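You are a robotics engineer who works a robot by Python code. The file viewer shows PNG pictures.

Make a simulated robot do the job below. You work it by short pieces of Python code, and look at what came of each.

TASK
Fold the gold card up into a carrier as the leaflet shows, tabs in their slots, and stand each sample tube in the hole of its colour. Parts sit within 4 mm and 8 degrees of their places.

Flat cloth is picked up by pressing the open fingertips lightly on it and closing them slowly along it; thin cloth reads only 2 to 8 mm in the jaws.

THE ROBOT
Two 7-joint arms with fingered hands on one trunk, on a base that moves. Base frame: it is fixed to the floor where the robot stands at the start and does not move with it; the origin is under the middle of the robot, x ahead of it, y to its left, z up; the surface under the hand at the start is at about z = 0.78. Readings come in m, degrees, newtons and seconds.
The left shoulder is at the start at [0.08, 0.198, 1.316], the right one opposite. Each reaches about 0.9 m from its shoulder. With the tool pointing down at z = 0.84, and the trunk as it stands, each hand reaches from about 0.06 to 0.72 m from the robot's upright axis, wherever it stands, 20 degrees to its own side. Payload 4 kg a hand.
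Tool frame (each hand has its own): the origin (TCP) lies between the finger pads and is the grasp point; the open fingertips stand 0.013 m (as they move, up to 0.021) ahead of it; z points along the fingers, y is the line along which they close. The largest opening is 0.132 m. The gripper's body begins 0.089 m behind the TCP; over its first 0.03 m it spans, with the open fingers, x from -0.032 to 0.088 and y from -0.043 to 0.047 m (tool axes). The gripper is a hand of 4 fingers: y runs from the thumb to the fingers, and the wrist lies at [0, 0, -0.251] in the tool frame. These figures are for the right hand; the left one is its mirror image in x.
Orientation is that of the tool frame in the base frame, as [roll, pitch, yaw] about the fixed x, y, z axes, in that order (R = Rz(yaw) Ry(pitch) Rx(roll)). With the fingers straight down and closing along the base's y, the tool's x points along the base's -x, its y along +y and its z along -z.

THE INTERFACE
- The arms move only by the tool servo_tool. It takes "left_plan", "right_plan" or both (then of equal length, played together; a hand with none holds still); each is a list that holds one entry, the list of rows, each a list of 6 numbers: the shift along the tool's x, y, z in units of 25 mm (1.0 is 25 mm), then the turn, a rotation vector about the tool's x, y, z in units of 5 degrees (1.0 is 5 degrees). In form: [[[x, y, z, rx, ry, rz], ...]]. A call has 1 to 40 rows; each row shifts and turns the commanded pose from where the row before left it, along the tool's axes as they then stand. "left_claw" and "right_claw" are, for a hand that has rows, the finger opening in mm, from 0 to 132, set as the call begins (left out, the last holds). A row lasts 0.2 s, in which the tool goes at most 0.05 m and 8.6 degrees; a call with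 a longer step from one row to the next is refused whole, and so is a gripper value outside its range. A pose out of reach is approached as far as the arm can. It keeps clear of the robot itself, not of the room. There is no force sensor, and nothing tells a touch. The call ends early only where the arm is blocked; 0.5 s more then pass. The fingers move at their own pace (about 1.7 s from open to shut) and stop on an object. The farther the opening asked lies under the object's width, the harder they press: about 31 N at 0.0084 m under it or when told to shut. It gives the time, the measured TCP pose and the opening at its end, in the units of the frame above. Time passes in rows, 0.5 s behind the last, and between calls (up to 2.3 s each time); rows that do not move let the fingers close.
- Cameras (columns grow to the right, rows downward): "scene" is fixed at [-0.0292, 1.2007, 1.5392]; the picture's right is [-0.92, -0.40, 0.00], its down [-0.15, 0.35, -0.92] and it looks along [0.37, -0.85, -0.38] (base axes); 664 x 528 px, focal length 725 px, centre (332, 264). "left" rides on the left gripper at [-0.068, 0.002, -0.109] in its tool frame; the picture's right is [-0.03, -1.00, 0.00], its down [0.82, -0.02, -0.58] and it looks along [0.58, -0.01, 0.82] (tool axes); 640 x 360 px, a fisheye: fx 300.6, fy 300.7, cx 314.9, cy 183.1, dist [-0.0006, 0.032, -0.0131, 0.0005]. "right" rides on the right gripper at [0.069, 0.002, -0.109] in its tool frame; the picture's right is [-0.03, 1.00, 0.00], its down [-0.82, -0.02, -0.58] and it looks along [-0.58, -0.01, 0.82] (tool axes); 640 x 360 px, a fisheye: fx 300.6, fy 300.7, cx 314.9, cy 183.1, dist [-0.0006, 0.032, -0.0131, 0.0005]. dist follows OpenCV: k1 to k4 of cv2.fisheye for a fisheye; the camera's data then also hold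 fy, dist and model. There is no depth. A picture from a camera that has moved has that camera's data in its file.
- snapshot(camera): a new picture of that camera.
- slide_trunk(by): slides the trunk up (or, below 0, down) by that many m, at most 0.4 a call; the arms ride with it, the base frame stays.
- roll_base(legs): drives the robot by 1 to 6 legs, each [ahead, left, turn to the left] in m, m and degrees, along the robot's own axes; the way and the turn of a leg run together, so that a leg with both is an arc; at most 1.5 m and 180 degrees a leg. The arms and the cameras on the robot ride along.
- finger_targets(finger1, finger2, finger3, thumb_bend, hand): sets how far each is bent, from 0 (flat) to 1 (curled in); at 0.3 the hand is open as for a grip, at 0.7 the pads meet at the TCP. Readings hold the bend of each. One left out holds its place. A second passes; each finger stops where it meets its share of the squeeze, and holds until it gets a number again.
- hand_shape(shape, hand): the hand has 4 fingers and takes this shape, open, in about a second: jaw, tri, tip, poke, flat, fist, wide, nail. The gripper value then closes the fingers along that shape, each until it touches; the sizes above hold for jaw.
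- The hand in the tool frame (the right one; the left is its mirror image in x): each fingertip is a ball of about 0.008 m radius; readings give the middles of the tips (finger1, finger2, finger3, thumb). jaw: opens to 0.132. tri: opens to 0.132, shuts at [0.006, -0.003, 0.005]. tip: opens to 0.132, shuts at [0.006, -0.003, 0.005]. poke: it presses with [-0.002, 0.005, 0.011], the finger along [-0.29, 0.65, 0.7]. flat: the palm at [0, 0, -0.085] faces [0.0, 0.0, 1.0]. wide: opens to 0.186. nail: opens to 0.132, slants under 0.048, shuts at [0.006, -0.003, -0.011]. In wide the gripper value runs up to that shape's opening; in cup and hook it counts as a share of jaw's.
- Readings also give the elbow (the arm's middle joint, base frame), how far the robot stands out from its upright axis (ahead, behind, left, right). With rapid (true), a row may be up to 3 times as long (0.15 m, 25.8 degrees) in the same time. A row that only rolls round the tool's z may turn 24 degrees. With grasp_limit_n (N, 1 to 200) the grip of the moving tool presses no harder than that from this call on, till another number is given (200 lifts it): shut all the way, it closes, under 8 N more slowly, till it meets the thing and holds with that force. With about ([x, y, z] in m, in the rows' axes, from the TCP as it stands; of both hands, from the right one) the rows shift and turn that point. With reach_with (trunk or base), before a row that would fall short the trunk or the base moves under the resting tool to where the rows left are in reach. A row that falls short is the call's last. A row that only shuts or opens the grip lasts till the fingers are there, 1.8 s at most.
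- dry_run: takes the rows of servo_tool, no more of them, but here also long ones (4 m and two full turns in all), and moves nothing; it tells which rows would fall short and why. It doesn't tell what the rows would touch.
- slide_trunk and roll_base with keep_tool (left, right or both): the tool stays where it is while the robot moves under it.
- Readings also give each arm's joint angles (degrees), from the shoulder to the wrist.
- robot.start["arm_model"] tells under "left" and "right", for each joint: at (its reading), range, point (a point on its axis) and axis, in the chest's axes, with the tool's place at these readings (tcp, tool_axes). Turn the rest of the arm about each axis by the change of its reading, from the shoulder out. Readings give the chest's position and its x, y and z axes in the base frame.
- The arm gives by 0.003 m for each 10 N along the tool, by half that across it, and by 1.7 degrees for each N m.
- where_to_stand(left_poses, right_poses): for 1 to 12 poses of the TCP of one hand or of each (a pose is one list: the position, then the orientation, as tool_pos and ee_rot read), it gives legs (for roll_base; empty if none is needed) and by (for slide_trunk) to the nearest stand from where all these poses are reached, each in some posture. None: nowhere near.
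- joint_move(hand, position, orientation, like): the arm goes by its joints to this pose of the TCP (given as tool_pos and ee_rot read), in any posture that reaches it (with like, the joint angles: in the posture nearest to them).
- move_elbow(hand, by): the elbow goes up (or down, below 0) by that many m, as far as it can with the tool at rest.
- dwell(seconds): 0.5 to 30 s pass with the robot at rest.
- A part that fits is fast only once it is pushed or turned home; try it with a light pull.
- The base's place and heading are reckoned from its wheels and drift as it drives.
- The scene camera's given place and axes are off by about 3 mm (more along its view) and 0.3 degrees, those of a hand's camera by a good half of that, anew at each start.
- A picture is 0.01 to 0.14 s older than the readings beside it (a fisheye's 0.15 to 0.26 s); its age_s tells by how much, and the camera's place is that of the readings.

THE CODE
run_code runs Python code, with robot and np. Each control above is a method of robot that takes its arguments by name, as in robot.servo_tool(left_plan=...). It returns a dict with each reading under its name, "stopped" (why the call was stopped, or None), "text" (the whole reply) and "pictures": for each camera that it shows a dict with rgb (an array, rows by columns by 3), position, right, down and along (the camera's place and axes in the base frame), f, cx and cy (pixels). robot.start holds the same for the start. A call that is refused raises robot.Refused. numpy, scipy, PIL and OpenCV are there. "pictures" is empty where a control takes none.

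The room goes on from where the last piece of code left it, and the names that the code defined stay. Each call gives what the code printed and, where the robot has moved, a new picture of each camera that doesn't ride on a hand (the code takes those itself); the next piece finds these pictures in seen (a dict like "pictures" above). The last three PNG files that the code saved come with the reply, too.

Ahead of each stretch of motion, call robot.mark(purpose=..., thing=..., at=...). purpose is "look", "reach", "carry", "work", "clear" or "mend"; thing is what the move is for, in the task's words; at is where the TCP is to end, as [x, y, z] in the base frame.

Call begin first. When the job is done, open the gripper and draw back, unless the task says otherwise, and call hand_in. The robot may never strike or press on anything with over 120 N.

Request:
begin()

```text
The code runs in /workdir/runs/start0.
time_s: 0.0
left_tool_pos: [0.3884, -0.0047, 0.9782]
left_ee_rot: [180.0, -0.1, -180.0]
left_width: 0.1321
left_shape: jaw
left_bend: [0.3, 0.3, 0.3, 0.3]
left_fingertips: [[-0.0178, 0.0739, 0.0048], [0.0184, 0.0738, 0.0045], [0.0175, -0.0739, 0.0054], [-0.0182, -0.0735, 0.006]]
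left_joint angles: [-33.3, -30.6, 92.3, 55.5, 109.0, 160.4, -127.7]
left_elbow: [0.1468, 0.1523, 1.1217]
right_tool_pos: [0.3989, -0.3483, 0.9773]
right_ee_rot: [-180.0, 0.0, -180.0]
right_width: 0.1322
right_shape: jaw
right_bend: [0.3, 0.3, 0.3, 0.3]
right_fingertips: [[0.0176, 0.074, 0.0054], [-0.0183, 0.0737, 0.0051], [-0.0181, -0.0733, 0.0048], [0.0169, -0.0734, 0.0051]]
right_joint angles: [25.4, -34.9, 92.6, 60.4, 105.8, 163.9, -9.6]
right_elbow: [0.1414, -0.2238, 1.1205]
trunk travel left (down, up): [-0.725, 0.115]
robot x, y, heading: [0.0008, -0.0012, 0.0]
stands out: [0.483, 0.275, 0.323, 0.432]
chest position: [0.0014, 0.0001, 1.3154]
chest axes: [[1.0, 0.0, -0.0014], [0.0, 1.0, 0.0007], [0.0014, -0.0007, 1.0]]
at 0 s; pictures: scene
```

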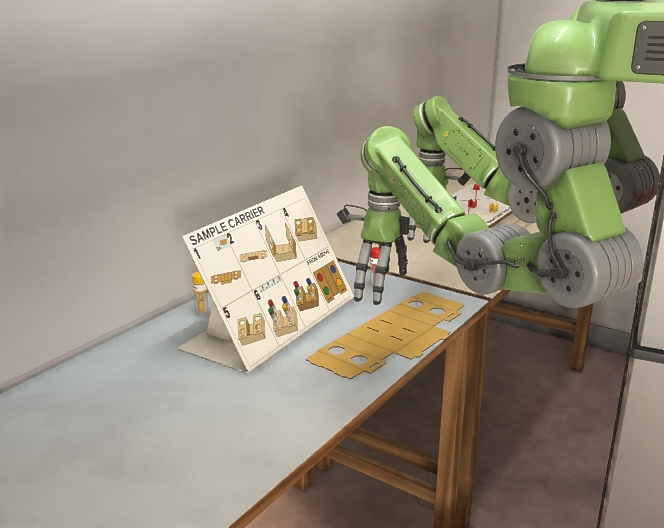

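```python
from PIL import Image
import cv2, os
print(os.getcwd())
print(robot.start.keys())
def snap(cam, name=None, scale=1):
    r = robot.snapshot(camera=cam)
    p = r['pictures'][cam]
    im = Image.fromarray(p['rgb'])
    if scale!=1: im = im.resize((int(im.width*scale), int(im.height*scale)), Image.LANCZOS)
    im.save((name or cam)+'.png')
    return p
S0=snap('scene','s0',2)
L0=snap('left','l0',2)
R0=snap('right','r0',2)
for p in (S0,L0,R0):
    print({k:v for k,v in p.items() if k!='rgb'})
print(robot.start['arm_model'])
```

```text
/workdir/runs/start0
dict_keys(['stopped', 'text', 'time_s', 'left_tool_pos', 'left_ee_rot', 'left_width', 'left_shape', 'left_bend', 'left_fingertips', 'left_joint angles', 'left_elbow', 'right_tool_pos', 'right_ee_rot', 'right_width', 'right_shape', 'right_bend', 'right_fingertips', 'right_joint angles', 'right_elbow', 'trunk travel left (down, up)', 'robot x, y, heading', 'stands out', 'chest position', 'chest axes', 'pictures', 'arm_model'])
{'position': array([-0.0292,  1.2007,  1.5392]), 'right': array([-0.9158, -0.4017,  0.    ]), 'down': array([-0.1534,  0.3498, -0.9242]), 'along': array([ 0.3712, -0.8463, -0.382 ]), 'f': 725.3, 'cx': 332.0, 'cy': 264.0, 'age_s': 0.023}
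{'position': array([ 0.4576, -0.0031,  1.0869]), 'right': array([ 2.390e-02, -9.997e-01, -9.000e-04]), 'down': array([-0.815, -0.02 ,  0.579]), 'along': array([-0.5789, -0.0132, -0.8153]), 'f': 300.6, 'cx': 314.9, 'cy': 183.1, 'fy': 300.7, 'dist': array([-0.0006,  0.032 , -0.0131,  0.0005]), 'model': 'fisheye', 'age_s': 0.24}
{'position': array([ 0.3289, -0.3472,  1.0863]), 'right': array([ 2.530e-02,  9.997e-01, -5.000e-04]), 'down': array([ 0.8159, -0.0204,  0.5778]), 'along': array([ 0.5777, -0.0151, -0.8162]), 'f': 300.6, 'cx': 314.9, 'cy': 183.1, 'fy': 300.7, 'dist': array([-0.0006,  0.032 , -0.0131,  0.0005]), 'model': 'fisheye', 'age_s': 0.208}
{'left': {'at': [-33.26, -30.6, 92.26, 55.5, 109.04, 160.4, -127.7], 'range': [[-107.0, 107.0], [-66.0, 124.0], [-26.0, 95.0], [2.0, 147.0], [-164.0, 164.0], [-164.0, 164.0], [-172.0, 172.0]], 'point': [[0.0781, 0.1986, 0.1002], [0.0782, 0.1985, 0.0001], [0.0069, 0.2452, -0.1446], [0.1449, 0.1548, -0.1923], [0.2313, 0.0981, -0.1796], [0.3855, -0.003, -0.0846], [0.3856, -0.0031, -0.1546]], 'axis': [[-0.0014, 0.0007, 1.0], [-0.5484, -0.8362, -0.0001], [-0.5484, -0.8362, -0.0001], [-0.5484, -0.8362, -0.0001], [-0.7434, 0.4875, -0.4579], [-0.5304, 0.6856, 0.4987], [-0.0018, 0.0008, 1.0]], 'slides': [False, False, False, False, False, False, False], 'tcp': [0.386, -0.0032, -0.336], 'tool_axes': [[-1.0, 0.0, -0.0018], [0.0, 1.0, -0.0008], [0.0018, -0.0008, -1.0]]}, 'right': {'at': [25.44, -34.92, 92.56, 60.44, 105.83, 163.87, -9.61], 'range': [[-107.0, 107.0], [-66.0, 124.0], [-26.0, 95.0], [2.0, 147.0], [-164.0, 164.0], [-164.0, 164.0], [-172.0, 172.0]], 'point': [[0.0781, -0.1965, 0.1004], [0.0782, -0.1966, 0.0004], [-0.0084, -0.1554, -0.1375], [0.1372, -0.2246, -0.1967], [0.2303, -0.2689, -0.1824], [0.3954, -0.3475, -0.0844],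 [0.3956, -0.3476, -0.1544]], 'axis': [[0.0014, -0.0007, -1.0], [-0.4296, -0.903, 0.0001], [-0.4296, -0.903, 0.0001], [-0.4296, -0.903, 0.0001], [0.7961, -0.3787, 0.472], [0.8547, -0.145, -0.4984], [0.002, -0.0007, -1.0]], 'slides': [False, False, False, False, False, False, False], 'tcp': [0.3959, -0.3477, -0.3358], 'tool_axes': [[-1.0, 0.0001, -0.0019], [0.0001, 1.0, -0.0007], [0.002, -0.0007, -1.0]]}}
at 0 s; pictures: s0.png, l0.png, r0.png
```

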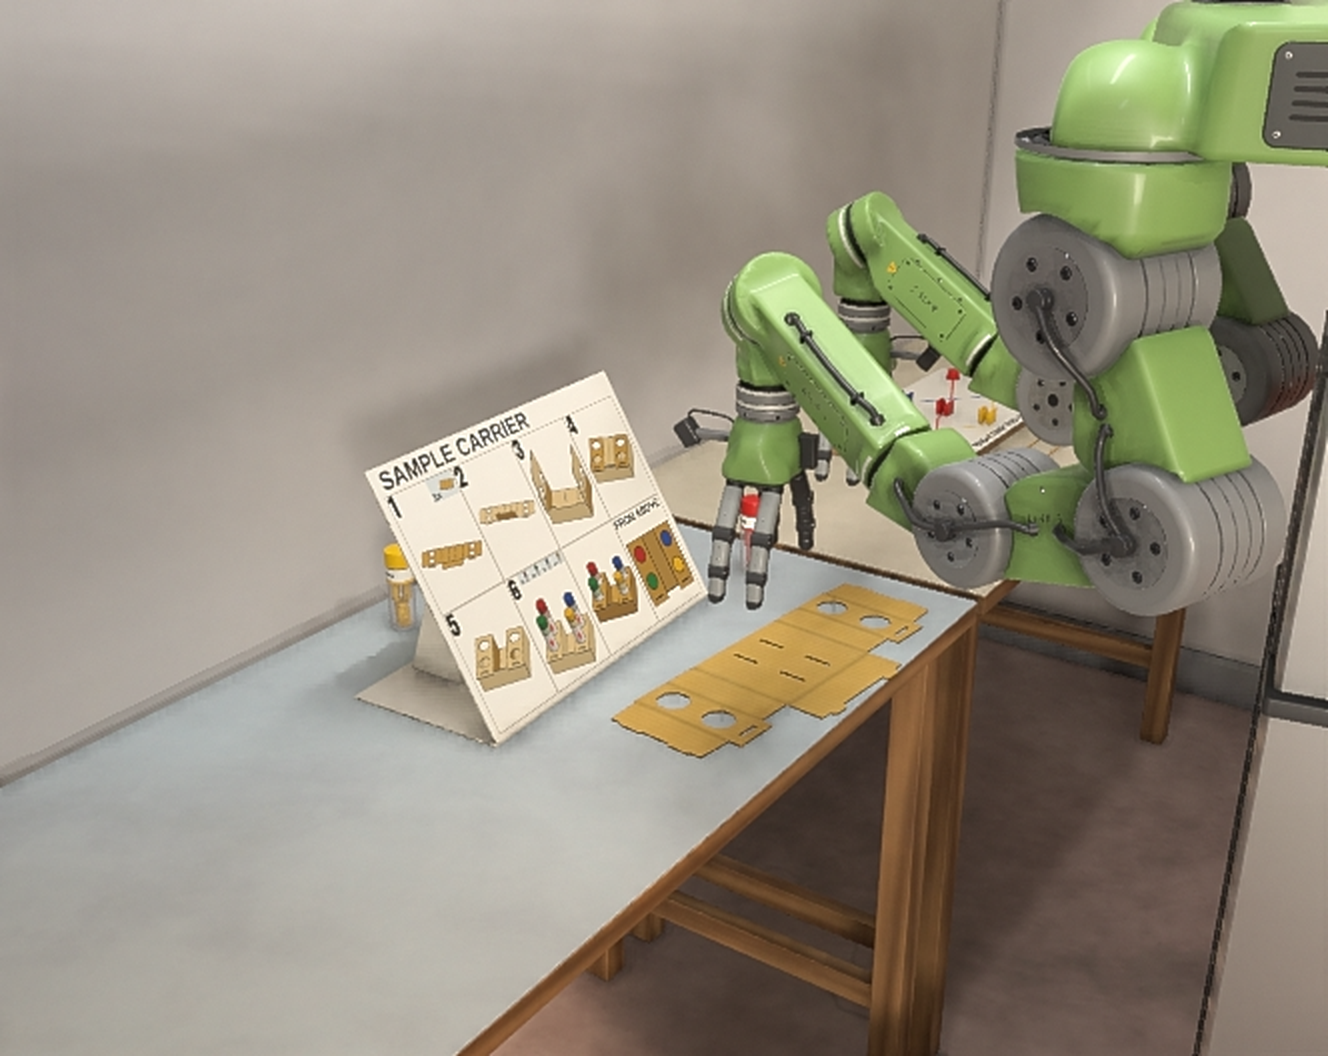

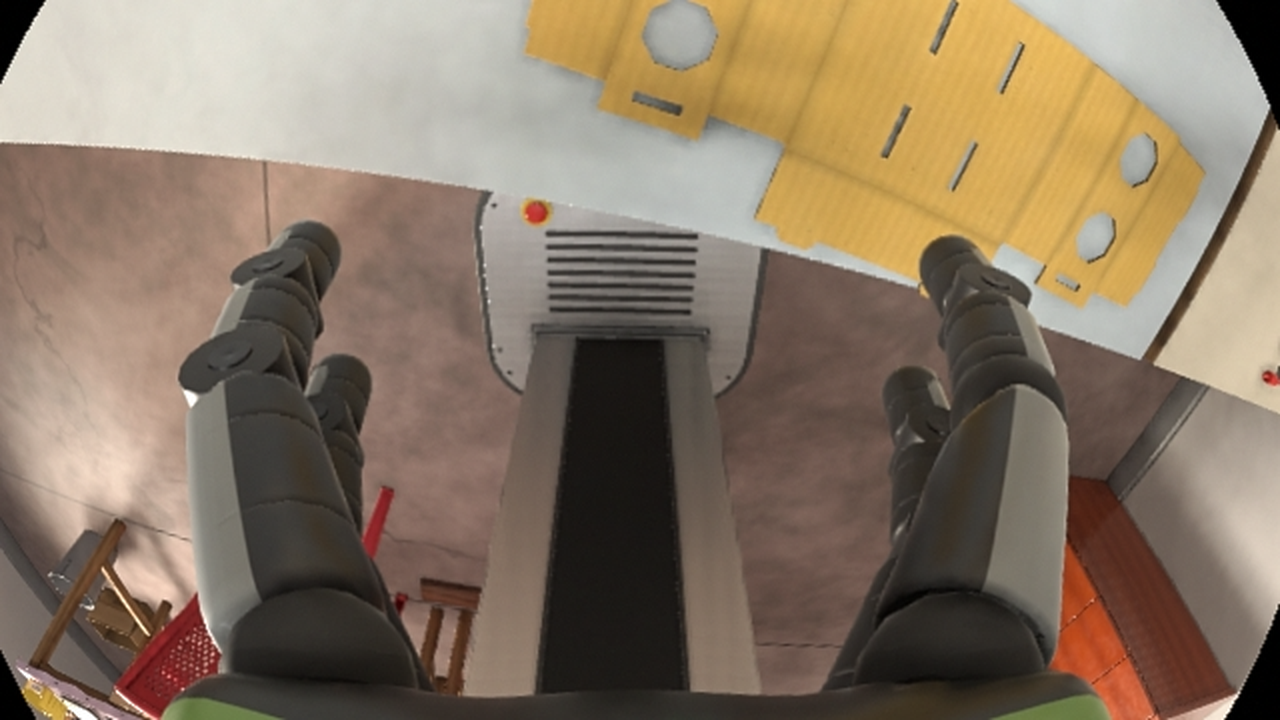

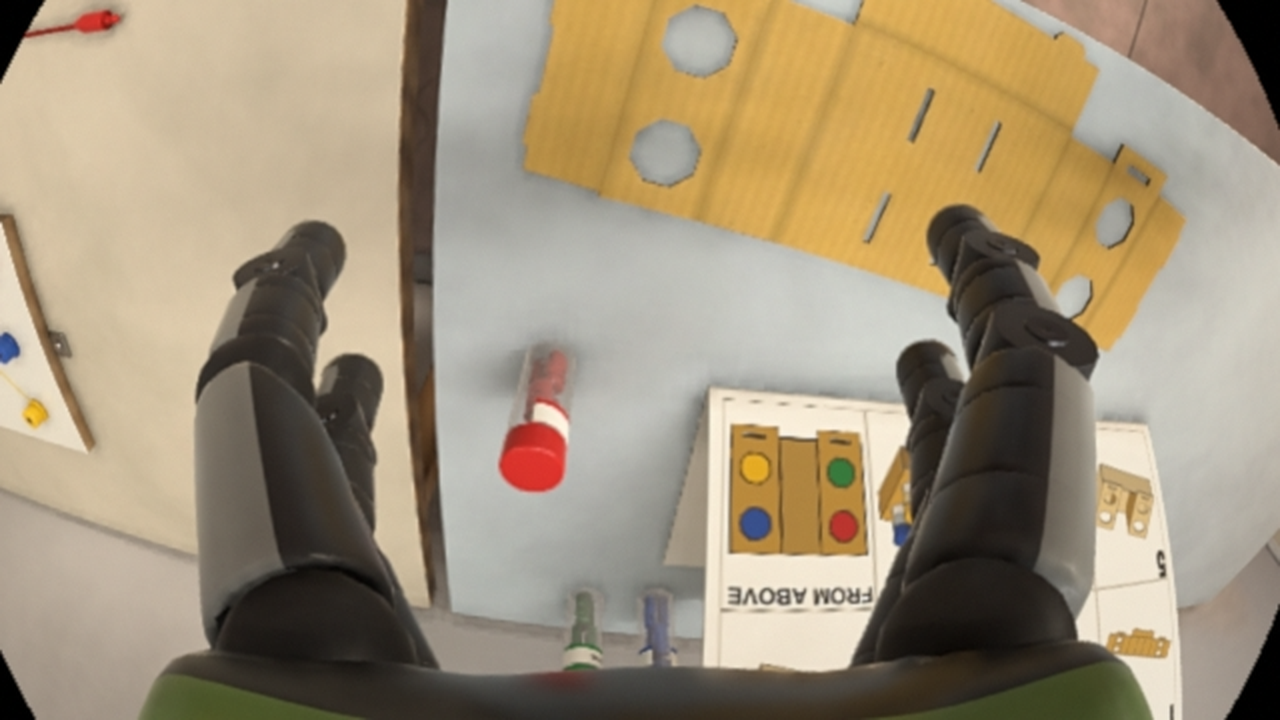

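```python
def avg(cam,n=6):
    ps=[robot.snapshot(camera=cam)['pictures'][cam] for _ in range(n)]
    p=dict(ps[-1]); p['rgb']=np.mean([q['rgb'].astype(float) for q in ps],0).clip(0,255).astype(np.uint8)
    return p
def ray(p,u,v):
    u=np.atleast_1d(np.array(u,float)); v=np.atleast_1d(np.array(v,float))
    x=(u-p['cx'])/p['f']; y=(v-p['cy'])/p.get('fy',p['f'])
    if p.get('model')=='fisheye':
        td=np.hypot(x,y); k=p['dist']; t=td.copy()
        for _ in range(12):
            t=t-(t*(1+k[0]*t**2+k[1]*t**4+k[2]*t**6+k[3]*t**8)-td)/(1+3*k[0]*t**2+5*k[1]*t**4+7*k[2]*t**6+9*k[3]*t**8)
        s=np.sin(t)/np.maximum(td,1e-9)
        d=np.stack([x*s,y*s,np.cos(t)],-1)
    else:
        d=np.stack([x,y,np.ones_like(x)],-1); d/=np.linalg.norm(d,axis=-1,keepdims=True)
    return d@np.array([p['right'],p['down'],p['along']])
def proj(p,P):
    P=np.asarray(P,float); c=(P-p['position'])@np.array([p['right'],p['down'],p['along']]).T
    if p.get('model')=='fisheye':
        r=np.hypot(c[...,0],c[...,1]); t=np.arctan2(r,c[...,2]); k=p['dist']
        td=t*(1+k[0]*t**2+k[1]*t**4+k[2]*t**6+k[3]*t**8); s=td/np.maximum(r,1e-9)
        return np.stack([p['cx']+p['f']*c[...,0]*s,p['cy']+p['fy']*c[...,1]*s],-1)
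    return np.stack([p['cx']+p['f']*c[...,0]/c[...,2],p['cy']+p['f']*c[...,1]/c[...,2]],-1)
def hit(p,u,v,z):
    d=ray(p,u,v); t=(z-p['position'][2])/d[:,2]
    return (p['position']+d*t[:,None]).squeeze()
def tri(obs):
    A=np.zeros((3,3)); b=np.zeros(3); ds=[]
    for p,u,v in obs:
        d=ray(p,u,v)[0]; M=np.eye(3)-np.outer(d,d); A+=M; b+=M@p['position']; ds.append((M,p['position']))
    X=np.linalg.solve(A,b)
    return X,[float(np.linalg.norm(M@(X-c))) for M,c in ds]
def crop(p,u0,v0,u1,v1,s,name):
    im=Image.fromarray(p['rgb']).crop((u0,v0,u1,v1)); im=im.resize((im.width*s,im.height*s),Image.BICUBIC); im.save(name+'.png')
S0=avg('scene',8); L0=avg('left',4); R0=avg('right',4)
src=np.float32([[182.5,235],[301.5,186],[356,295],[248.5,371]])
W,H=1400,1000
M=cv2.getPerspectiveTransform(src,np.float32([[0,0],[W,0],[W,H],[0,H]]))
Image.fromarray(cv2.warpPerspective(S0['rgb'],M,(W,H),flags=cv2.INTER_CUBIC)).save('a.png')
crop(S0,170,175,370,385,6,'b')
crop(S0,295,270,495,390,7,'c')
```

```text
at 0 s; pictures: a.png, b.png, c.png
```

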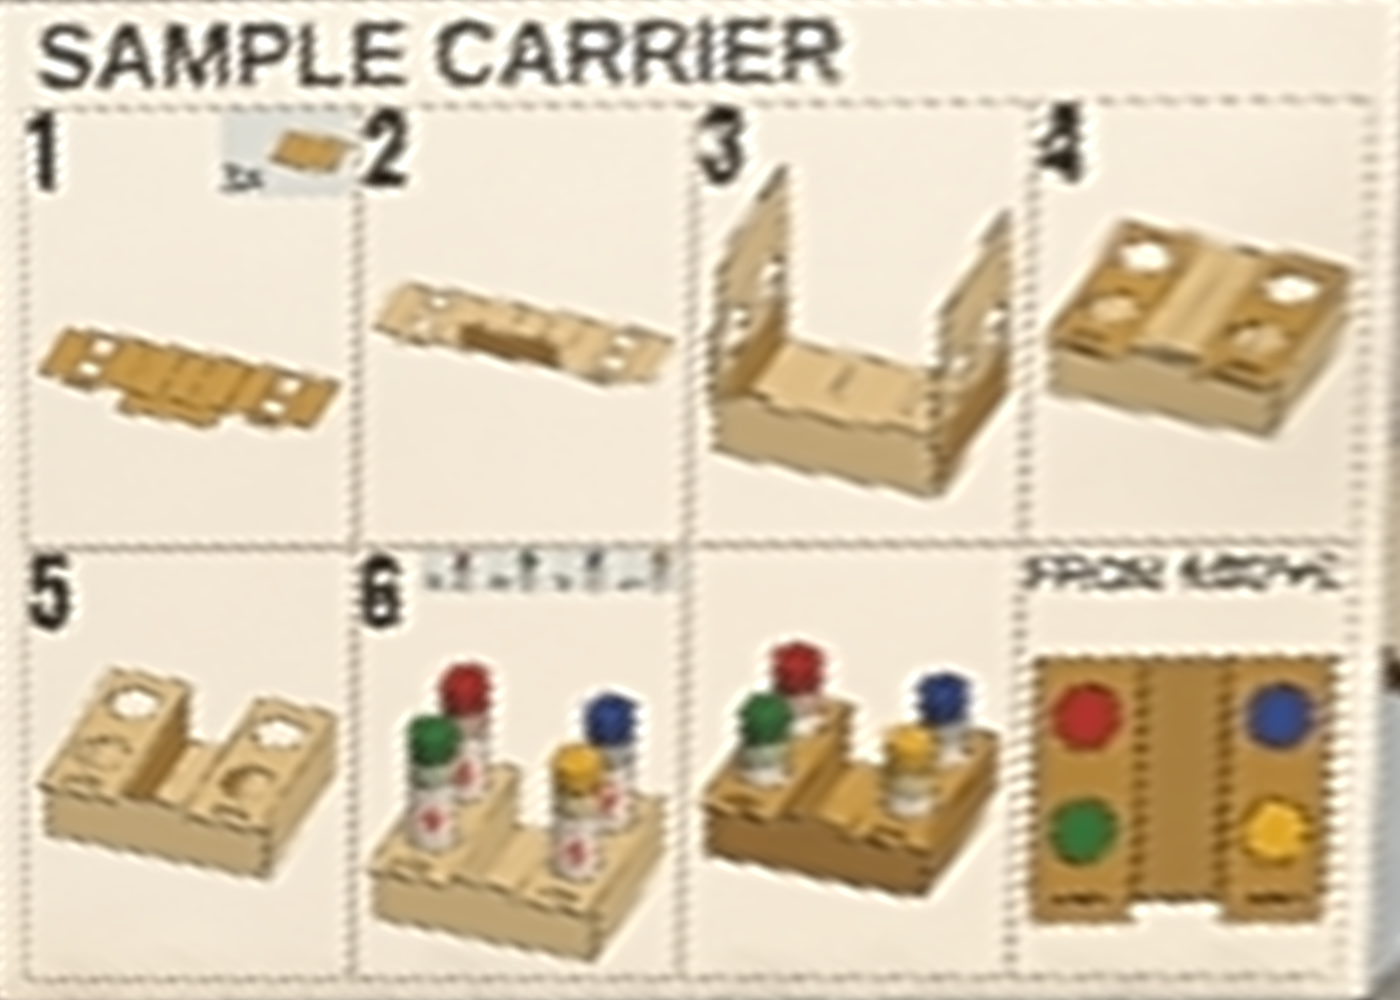

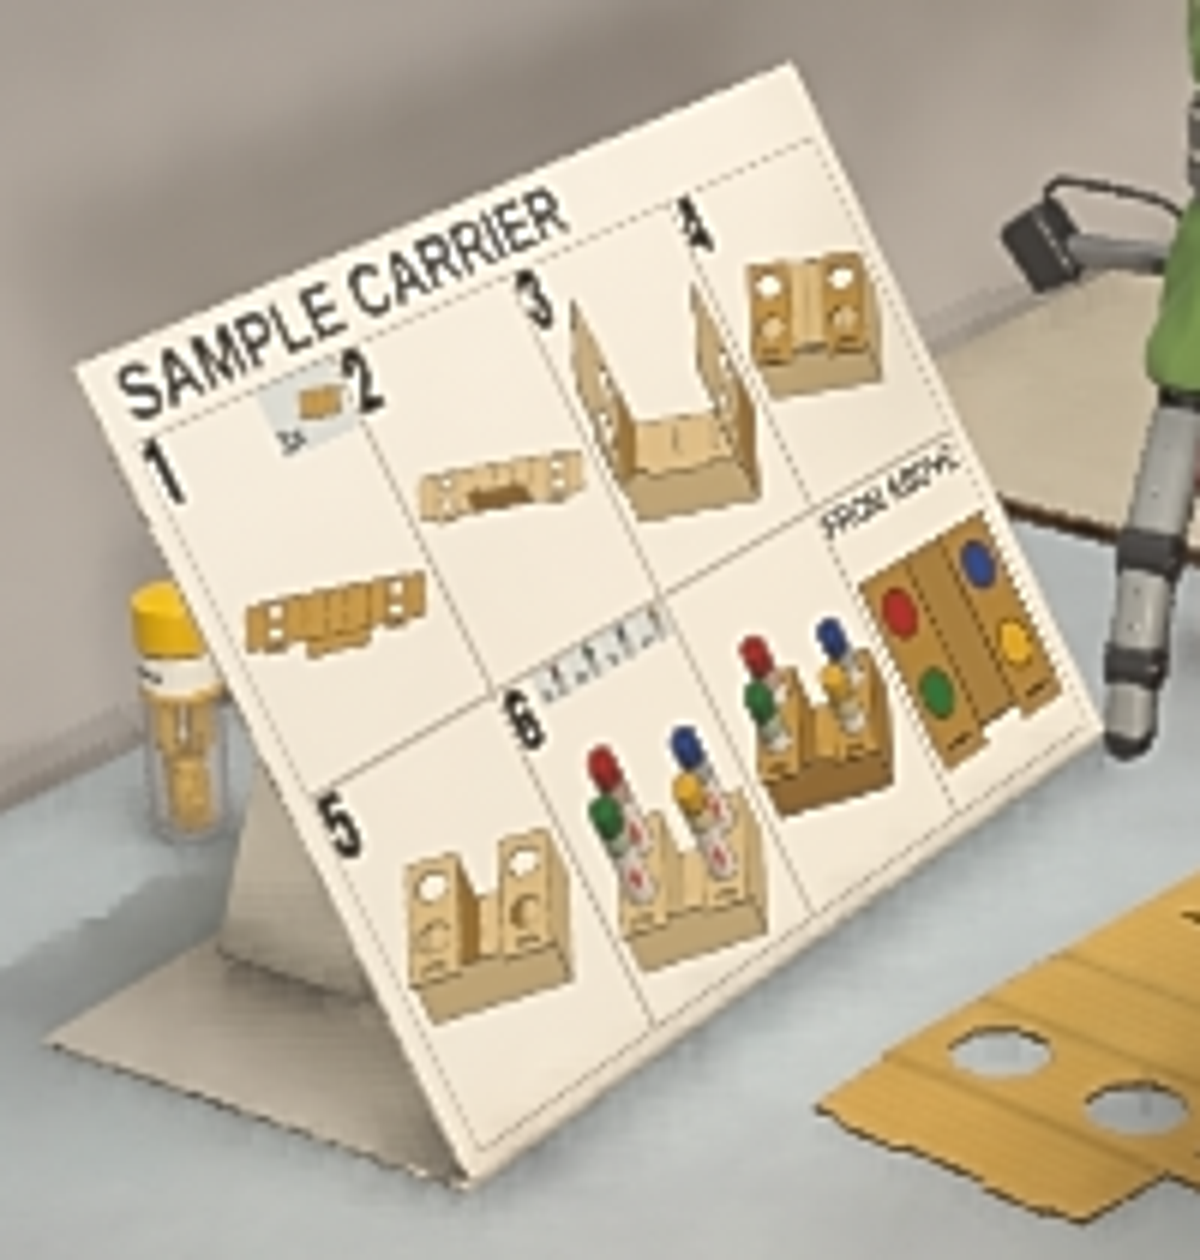

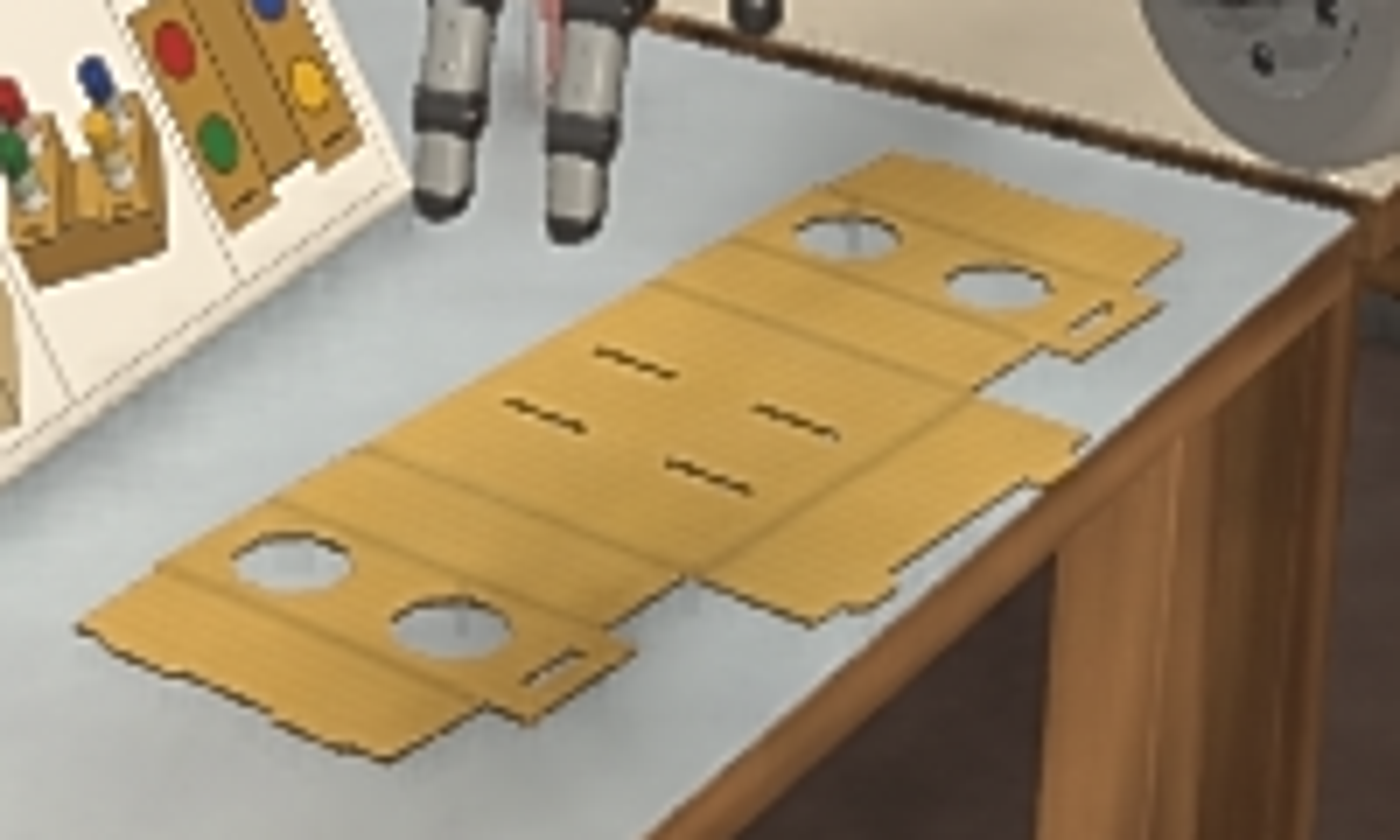

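```python
# slot centres seen in left & right cams (coordinates from 2x pictures)
def h(u,v): return ((u+0.5)/2-0.5,(v+0.5)/2-0.5)
for name,l,r,s in [('hole R near',(1096,237),(700,40),(295+998/7,270+287/7)),('hole R far',(1139,159),(665,153),(295+848/7,270+237/7)),('hole L near',(680,34),(1115,223),(295+450/7,270+628/7)),
   ('slot R near',(963,166),(921,115),(295+796/7,270+421/7)),('slot L near',(896,131),(989,146),(295+708/7,270+477/7)),('slot R far',(1012,68),(877,218),(295+636/7,270+363/7))]:
    print(name,tri([(L0,*h(*l)),(R0,*h(*r))]),tri([(L0,*h(*l)),(R0,*h(*r)),(S0,s[0]-.5,s[1]-.5)]))
def ortho(p,x0,x1,y0,y1,z,res=0.0005):
    xs=np.arange(x1,x0,-res); ys=np.arange(y1,y0,-res)
    X,Y=np.meshgrid(xs,ys,indexing='ij'); P=np.stack([X,Y,np.full_like(X,z)],-1)
    uv=proj(p,P).astype(np.float32)
    return cv2.remap(p['rgb'],uv[...,0],uv[...,1],cv2.INTER_CUBIC)
def ortho_save(p,name,x0,x1,y0,y1,z,res=0.0005,grid=0.05):
    im=ortho(p,x0,x1,y0,y1,z,res).copy()
    for x in np.arange(np.ceil(x0/grid)*grid,x1,grid):
        r=int(round((x1-x)/res)); cv2.line(im,(0,r),(12,r),(255,0,0),1); cv2.putText(im,'%.2f'%x,(14,r+4),0,0.4,(255,0,0),1)
        for y in np.arange(np.ceil(y0/grid)*grid,y1,grid):
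            c=int(round((y1-y)/res)); cv2.drawMarker(im,(c,r),(255,0,0),cv2.MARKER_CROSS,5,1)
    for y in np.arange(np.ceil(y0/grid)*grid,y1,grid):
        c=int(round((y1-y)/res)); cv2.putText(im,'%.2f'%y,(c-15,12),0,0.4,(255,0,0),1)
    Image.fromarray(im).save(name+'.png')
for p,n in ((L0,'a'),(R0,'b'),(S0,'c')):
    ortho_save(p,n,0.2,0.6,-0.5,0.15,0.782)
```

```text
hole R near (array([ 0.35260347, -0.31444769,  0.78073706]), [0.0009154731381692524, 0.0009154731381691211]) (array([ 0.35620763, -0.31238279,  0.78296093]), [0.0019382943500755375, 0.0049740066436110945, 0.006676716864978652])
hole R far (array([ 0.41161424, -0.33182559,  0.78027608]), [0.0007449239867927027, 0.0007449239867926544]) (array([ 0.41481104, -0.33006922,  0.7819523 ]), [0.002298857644062164, 0.004458558478373251, 0.006541536907571157])
hole L near (array([ 0.4373326 , -0.0270806 ,  0.78007806]), [0.0010638462903007782, 0.0010638462903008066]) (array([ 0.44080203, -0.02588838,  0.78140431]), [0.00278247230388052, 0.004663179231588293, 0.007046286303071247])
slot R near (array([ 0.38421164, -0.19322675,  0.78112567]), [0.0005449259354827491, 0.000544925935482747]) (array([ 0.38783121, -0.1916438 ,  0.78277309]), [0.002671992645534816, 0.004633307853934202, 0.0069490157809774895])
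slot L near (array([ 0.39789104, -0.14632844,  0.78126053]), [0.0011284457409694926, 0.0011284457409695258]) (array([ 0.40142354, -0.14483837,  0.7826072 ]), [0.002382524903472172, 0.004878247687442397, 0.006868542687362637])
slot R far (array([ 0.44566045, -0.21131294,  0.78209359]), [0.0006917652242504547, 0.000691765224250416]) (array([ 0.44902724, -0.20980813,  0.78247098]), [0.0030152304204915936, 0.003988654777193854, 0.006553040231233798])
at 0 s; pictures: a.png, b.png, c.png
```

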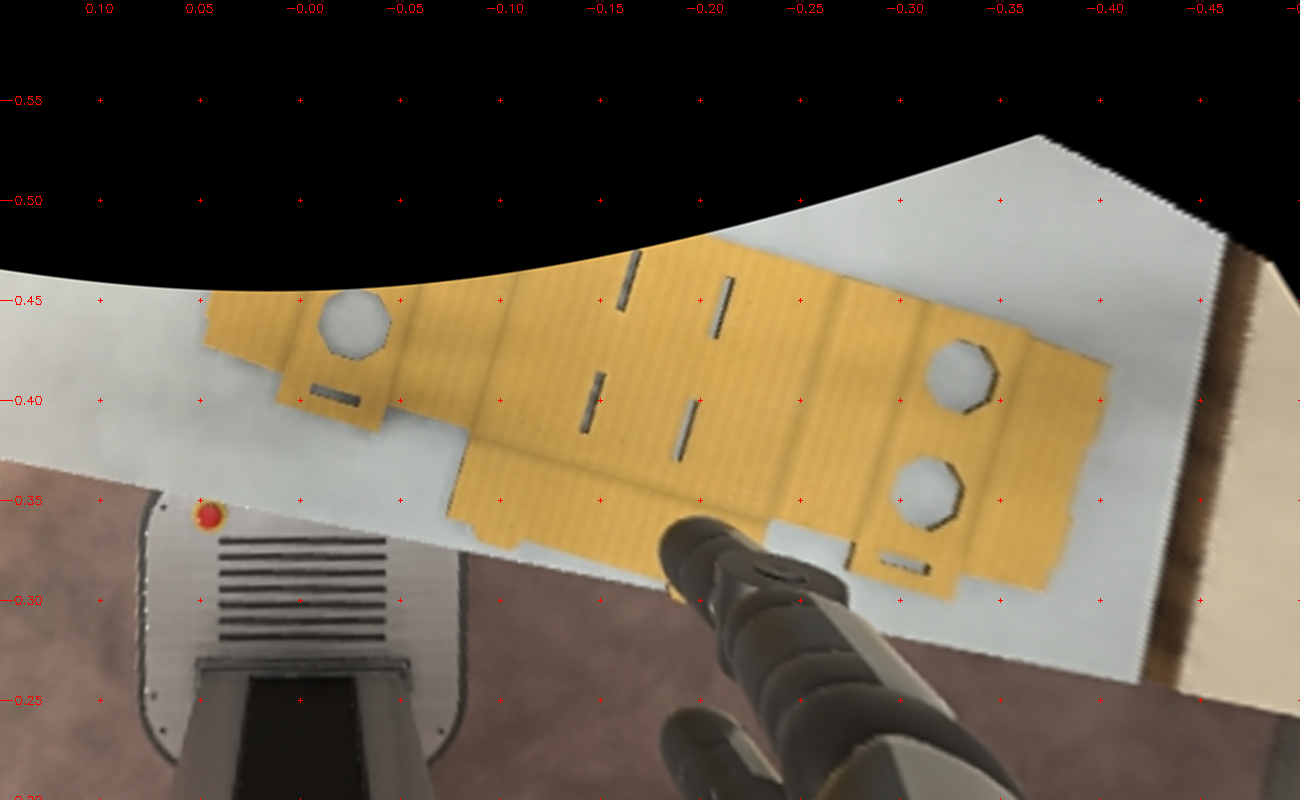

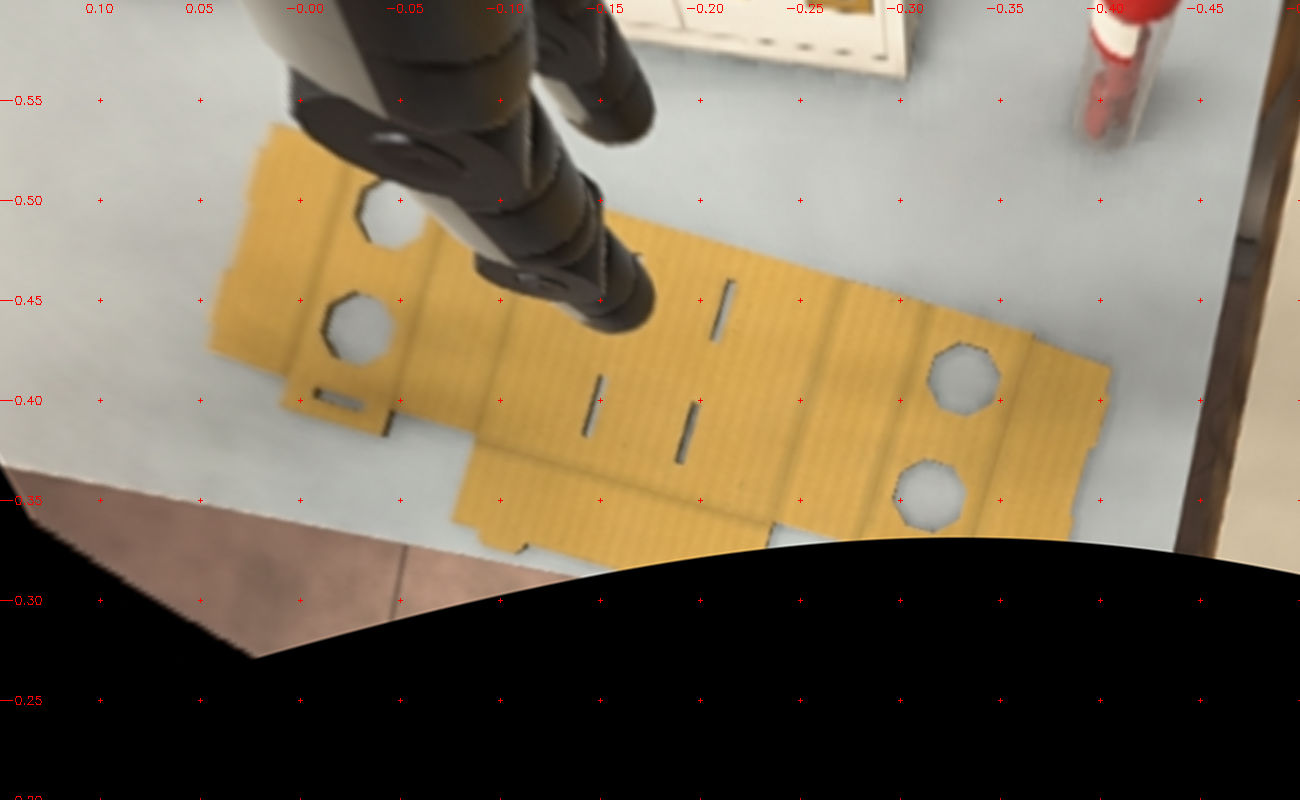

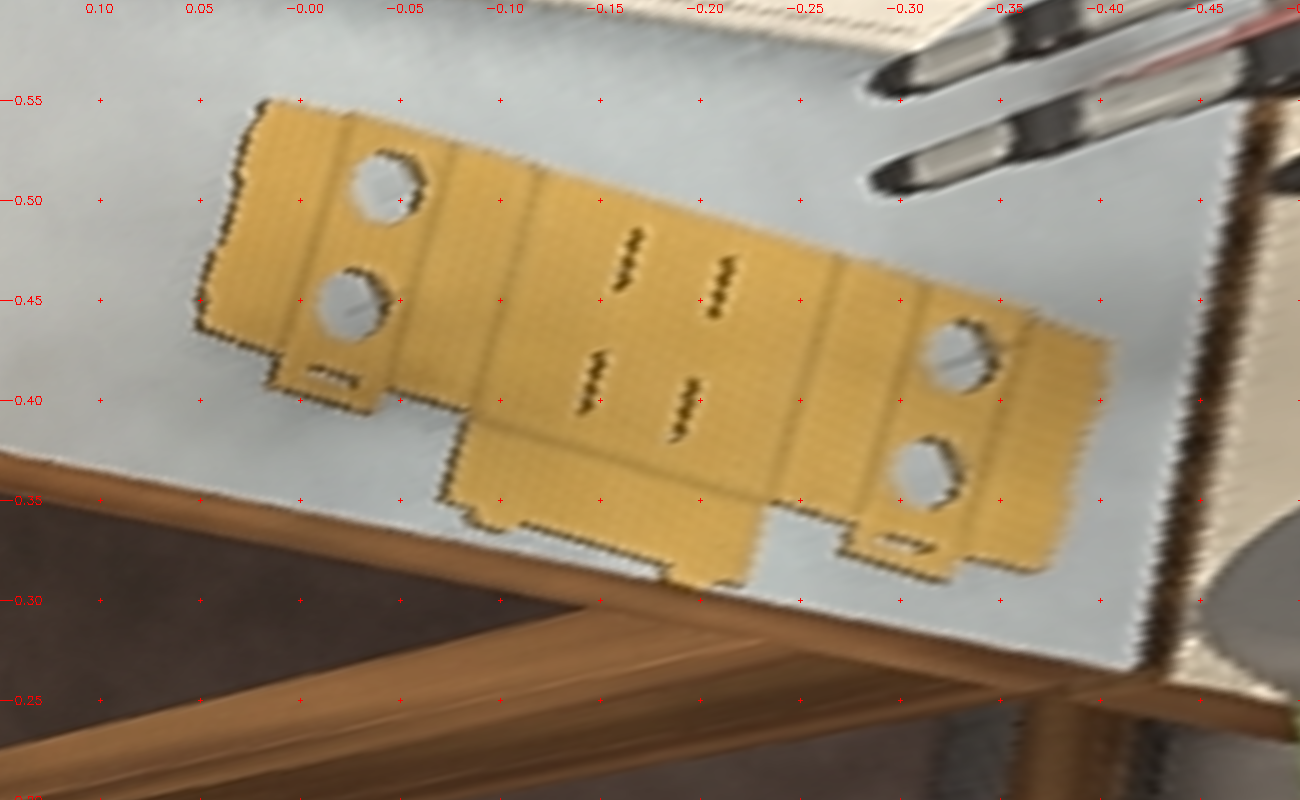

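```python
CARD=dict(c=np.array([0.4215,-0.1790]),a=np.radians(-16.4))
ZT=0.780
def C2B(P,card=None):
    card=card or CARD
    P=np.asarray(P,float); a=card['a']; c,s=np.cos(a),np.sin(a)
    return np.stack([card['c'][0]+c*P[...,0]-s*P[...,1],card['c'][1]+s*P[...,0]+c*P[...,1],P[...,2]+ZT],-1)
def B2C(P,card=None):
    card=card or CARD
    P=np.asarray(P,float); a=card['a']; c,s=np.cos(a),np.sin(a)
    dx=P[...,0]-card['c'][0]; dy=P[...,1]-card['c'][1]
    return np.stack([c*dx+s*dy,-s*dx+c*dy,P[...,2]-ZT],-1)
def cortho(p,name,u0,u1,v0,v1,z,res=0.00025,grid=0.02,enh=1.0):
    us=np.arange(u1,u0,-res); vs=np.arange(v1,v0,-res)
    U,V=np.meshgrid(us,vs,indexing='ij'); P=C2B(np.stack([U,V,np.full_like(U,z)],-1))
    uv=proj(p,P).astype(np.float32)
    im=cv2.remap(p['rgb'],uv[...,0],uv[...,1],cv2.INTER_CUBIC)
    if enh!=1: im=np.clip((im.astype(float)-150)*enh+150,0,255).astype(np.uint8)
    raw=im.copy()
    for x in np.arange(np.ceil(u0/grid)*grid,u1,grid):
        r=int(round((u1-x)/res)); cv2.putText(im,'%d'%round(x*1000),(2,r+4),0,0.4,(255,0,0),1)
        for y in np.arange(np.ceil(v0/grid)*grid,v1,grid):
            c=int(round((v1-y)/res)); cv2.drawMarker(im,(c,r),(255,0,0),cv2.MARKER_CROSS,5,1)
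    for y in np.arange(np.ceil(v0/grid)*grid,v1,grid):
        c=int(round((v1-y)/res)); cv2.putText(im,'%d'%round(y*1000),(c-12,12),0,0.4,(255,0,0),1)
    if name: Image.fromarray(im).save(name+'.png')
    return im
cortho(L0,'a',-0.14,0.08,-0.06,0.26,0.0015,enh=1.6)
cortho(R0,'b',-0.14,0.08,-0.28,0.06,0.0015,enh=1.6)
cortho(L0,'c',-0.14,0.08,-0.28,0.06,0.0015,enh=1.6)
```

```text
at 0 s; pictures: a.png, b.png, c.png
```

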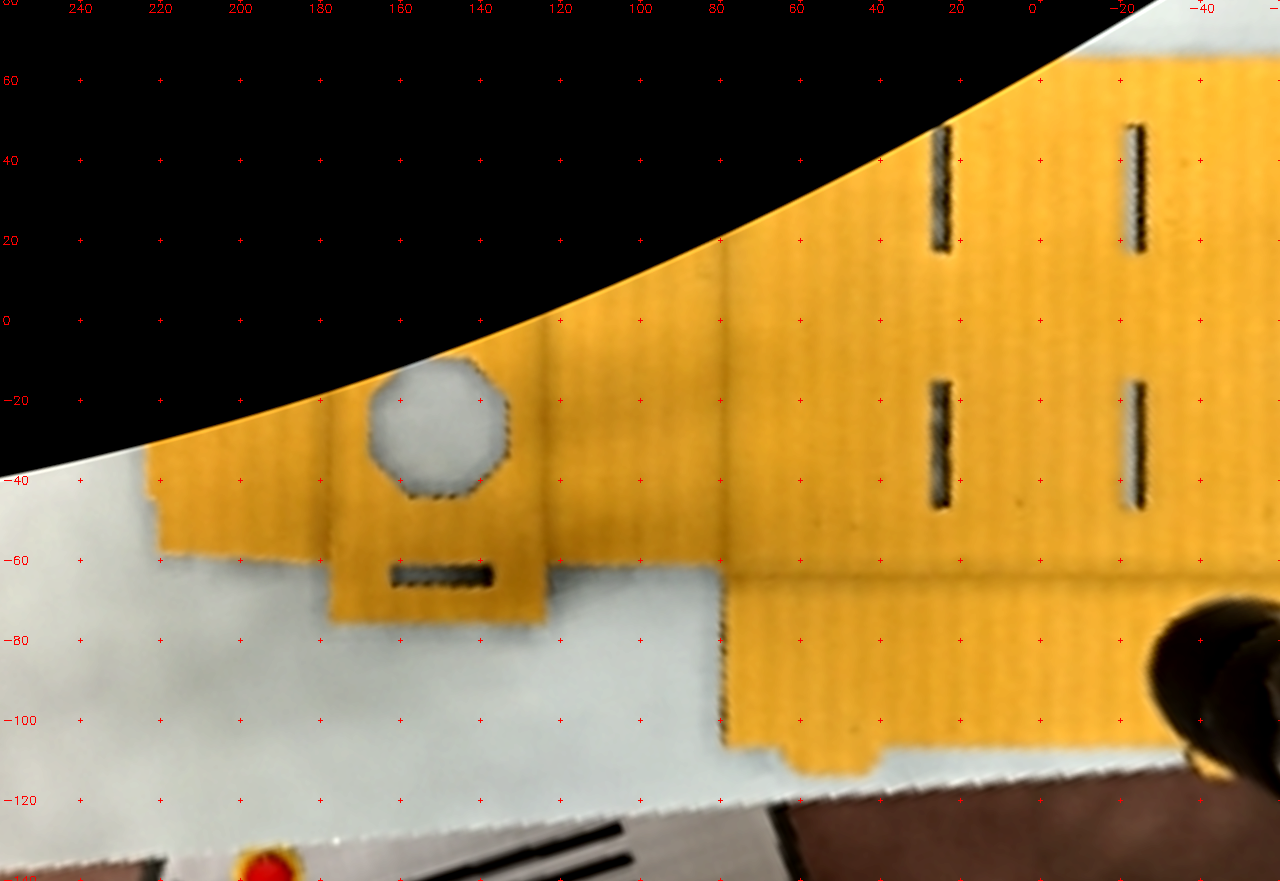

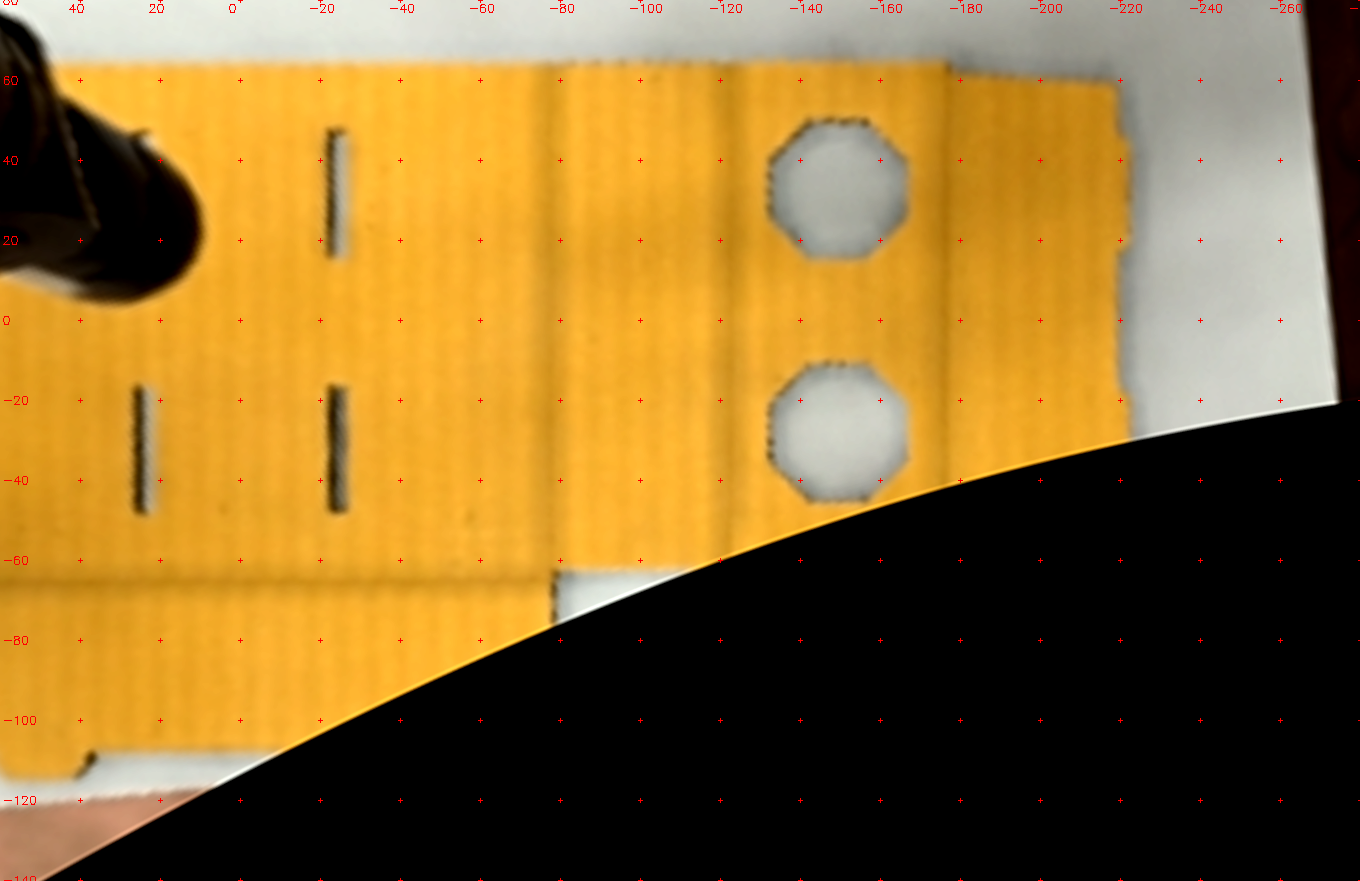

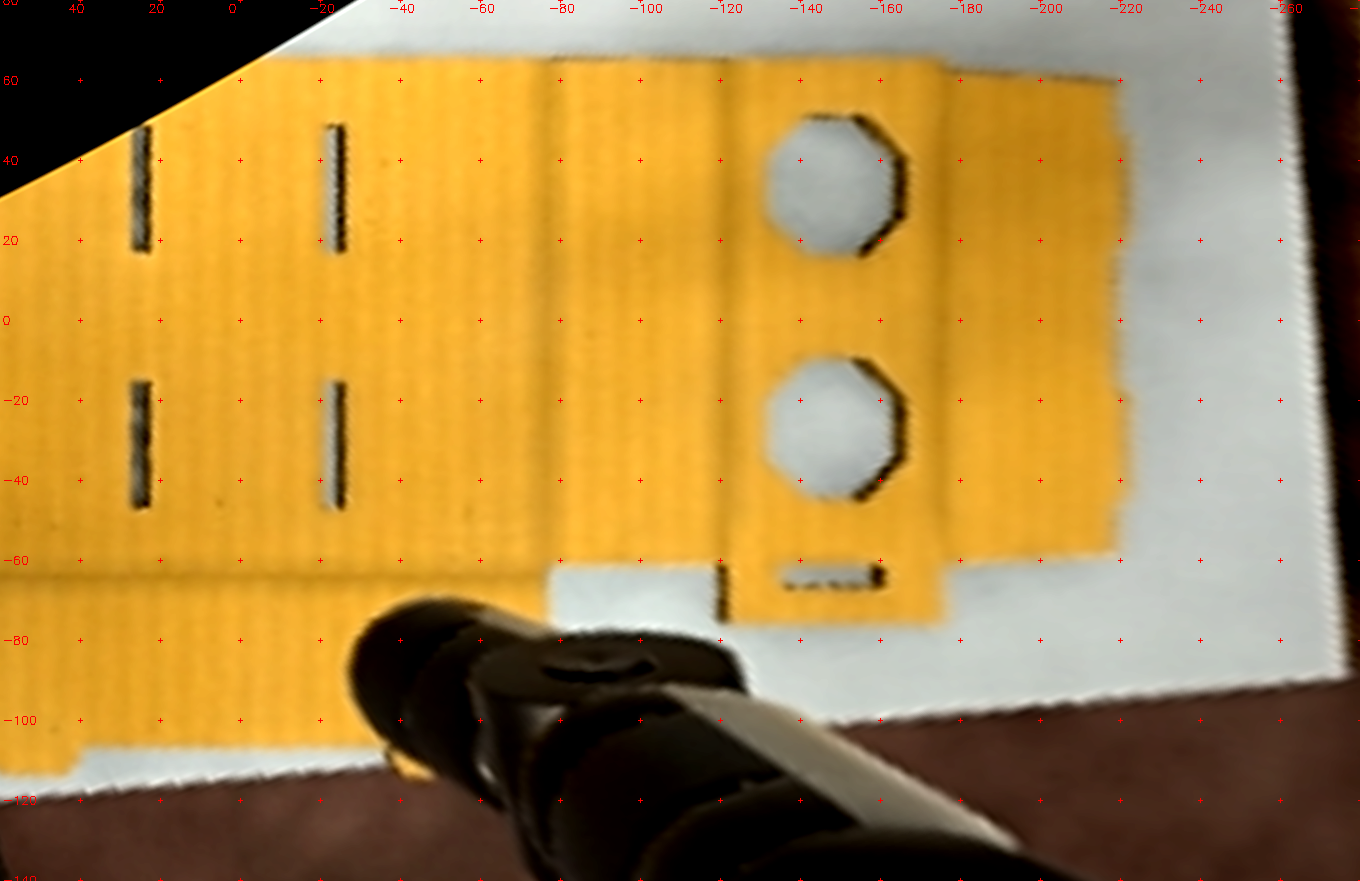

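```python
from scipy.spatial.transform import Rotation as Rot, Slerp
from scipy.optimize import least_squares
print('red base',hit(R0,*h(548,366),0.78))
print('green base',hit(R0,*h(586,600),0.78),'blue',hit(R0,*h(656,600),0.78))
print('yellow base',hit(S0,170+187/6-.5,175+825/6-.5,0.78))
print('red cap',tri([(R0,*h(532,465)),(S0,375,248.5)]))
print('leaflet foot', hit(S0,248,372,0.78),hit(S0,356,296,0.78),hit(R0,*h(710,388),0.78),hit(R0,*h(1147,424),0.78),hit(S0,178,349,0.78))
print('table edge',hit(L0,*h(0,143),0.78),hit(L0,*h(480,190),0.78),hit(L0,*h(1143,359),0.78),hit(R0,*h(452,610),0.78))
ortho_save(L0,'a',-1.5,0.5,-1.5,1.5,0.0,res=0.0025,grid=0.25)
ortho_save(R0,'b',0.3,1.1,-0.7,0.3,0.78,res=0.001,grid=0.1)
ortho_save(S0,'c',0.2,1.1,-0.7,0.5,0.78,res=0.001,grid=0.1)
AM=robot.start['arm_model']
def fk(side,q):
    m=AM[side]; R=np.eye(3); t=np.zeros(3); pts=[]
    for i in range(7):
        a=np.array(m['axis'][i]); a=a/np.linalg.norm(a); p=np.array(m['point'][i])
        pts.append(R@p+t)
        Ri=Rot.from_rotvec(a*np.radians(q[i]-m['at'][i])).as_matrix()
        t=R@(p-Ri@p)+t; R=R@Ri
    return R@np.array(m['tcp'])+t, R@np.array(m['tool_axes']).T, np.array(pts)
print(fk('right',AM['right']['at']))
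```

```text
red base [ 0.54387011 -0.40449544  0.78      ]
green base [ 0.80943933 -0.40063418  0.78      ] blue [ 0.81056029 -0.3358061   0.78      ]
yellow base [ 0.87341198 -0.0848614   0.78      ]
red cap (array([ 0.55099799, -0.40386621,  0.87150901]), [0.007479349030620993, 0.00747934903062117])
leaflet foot [0.63474331 0.10826668 0.78      ] [ 0.570812   -0.31520083  0.78      ] [ 0.56378346 -0.30195236  0.78      ] [0.6213237  0.11588671 0.78      ] [0.81881836 0.08582276 0.78      ]
table edge [0.43084571 0.46233614 0.78      ] [0.35471073 0.07591382 0.78      ] [ 0.25761007 -0.42507814  0.78      ] [ 0.83650126 -0.53699375  0.78      ]
(array([ 0.3959, -0.3477, -0.3358]), array([[-1.0e+00,  1.0e-04,  2.0e-03],
       [ 1.0e-04,  1.0e+00, -7.0e-04],
       [-1.9e-03, -7.0e-04, -1.0e+00]]), array([[ 0.0781, -0.1965,  0.1004],
       [ 0.0782, -0.1966,  0.0004],
       [-0.0084, -0.1554, -0.1375],
       [ 0.1372, -0.2246, -0.1967],
       [ 0.2303, -0.2689, -0.1824],
       [ 0.3954, -0.3475, -0.0844],
       [ 0.3956, -0.3476, -0.1544]]))
at 0 s; pictures: a.png, b.png, c.png
```

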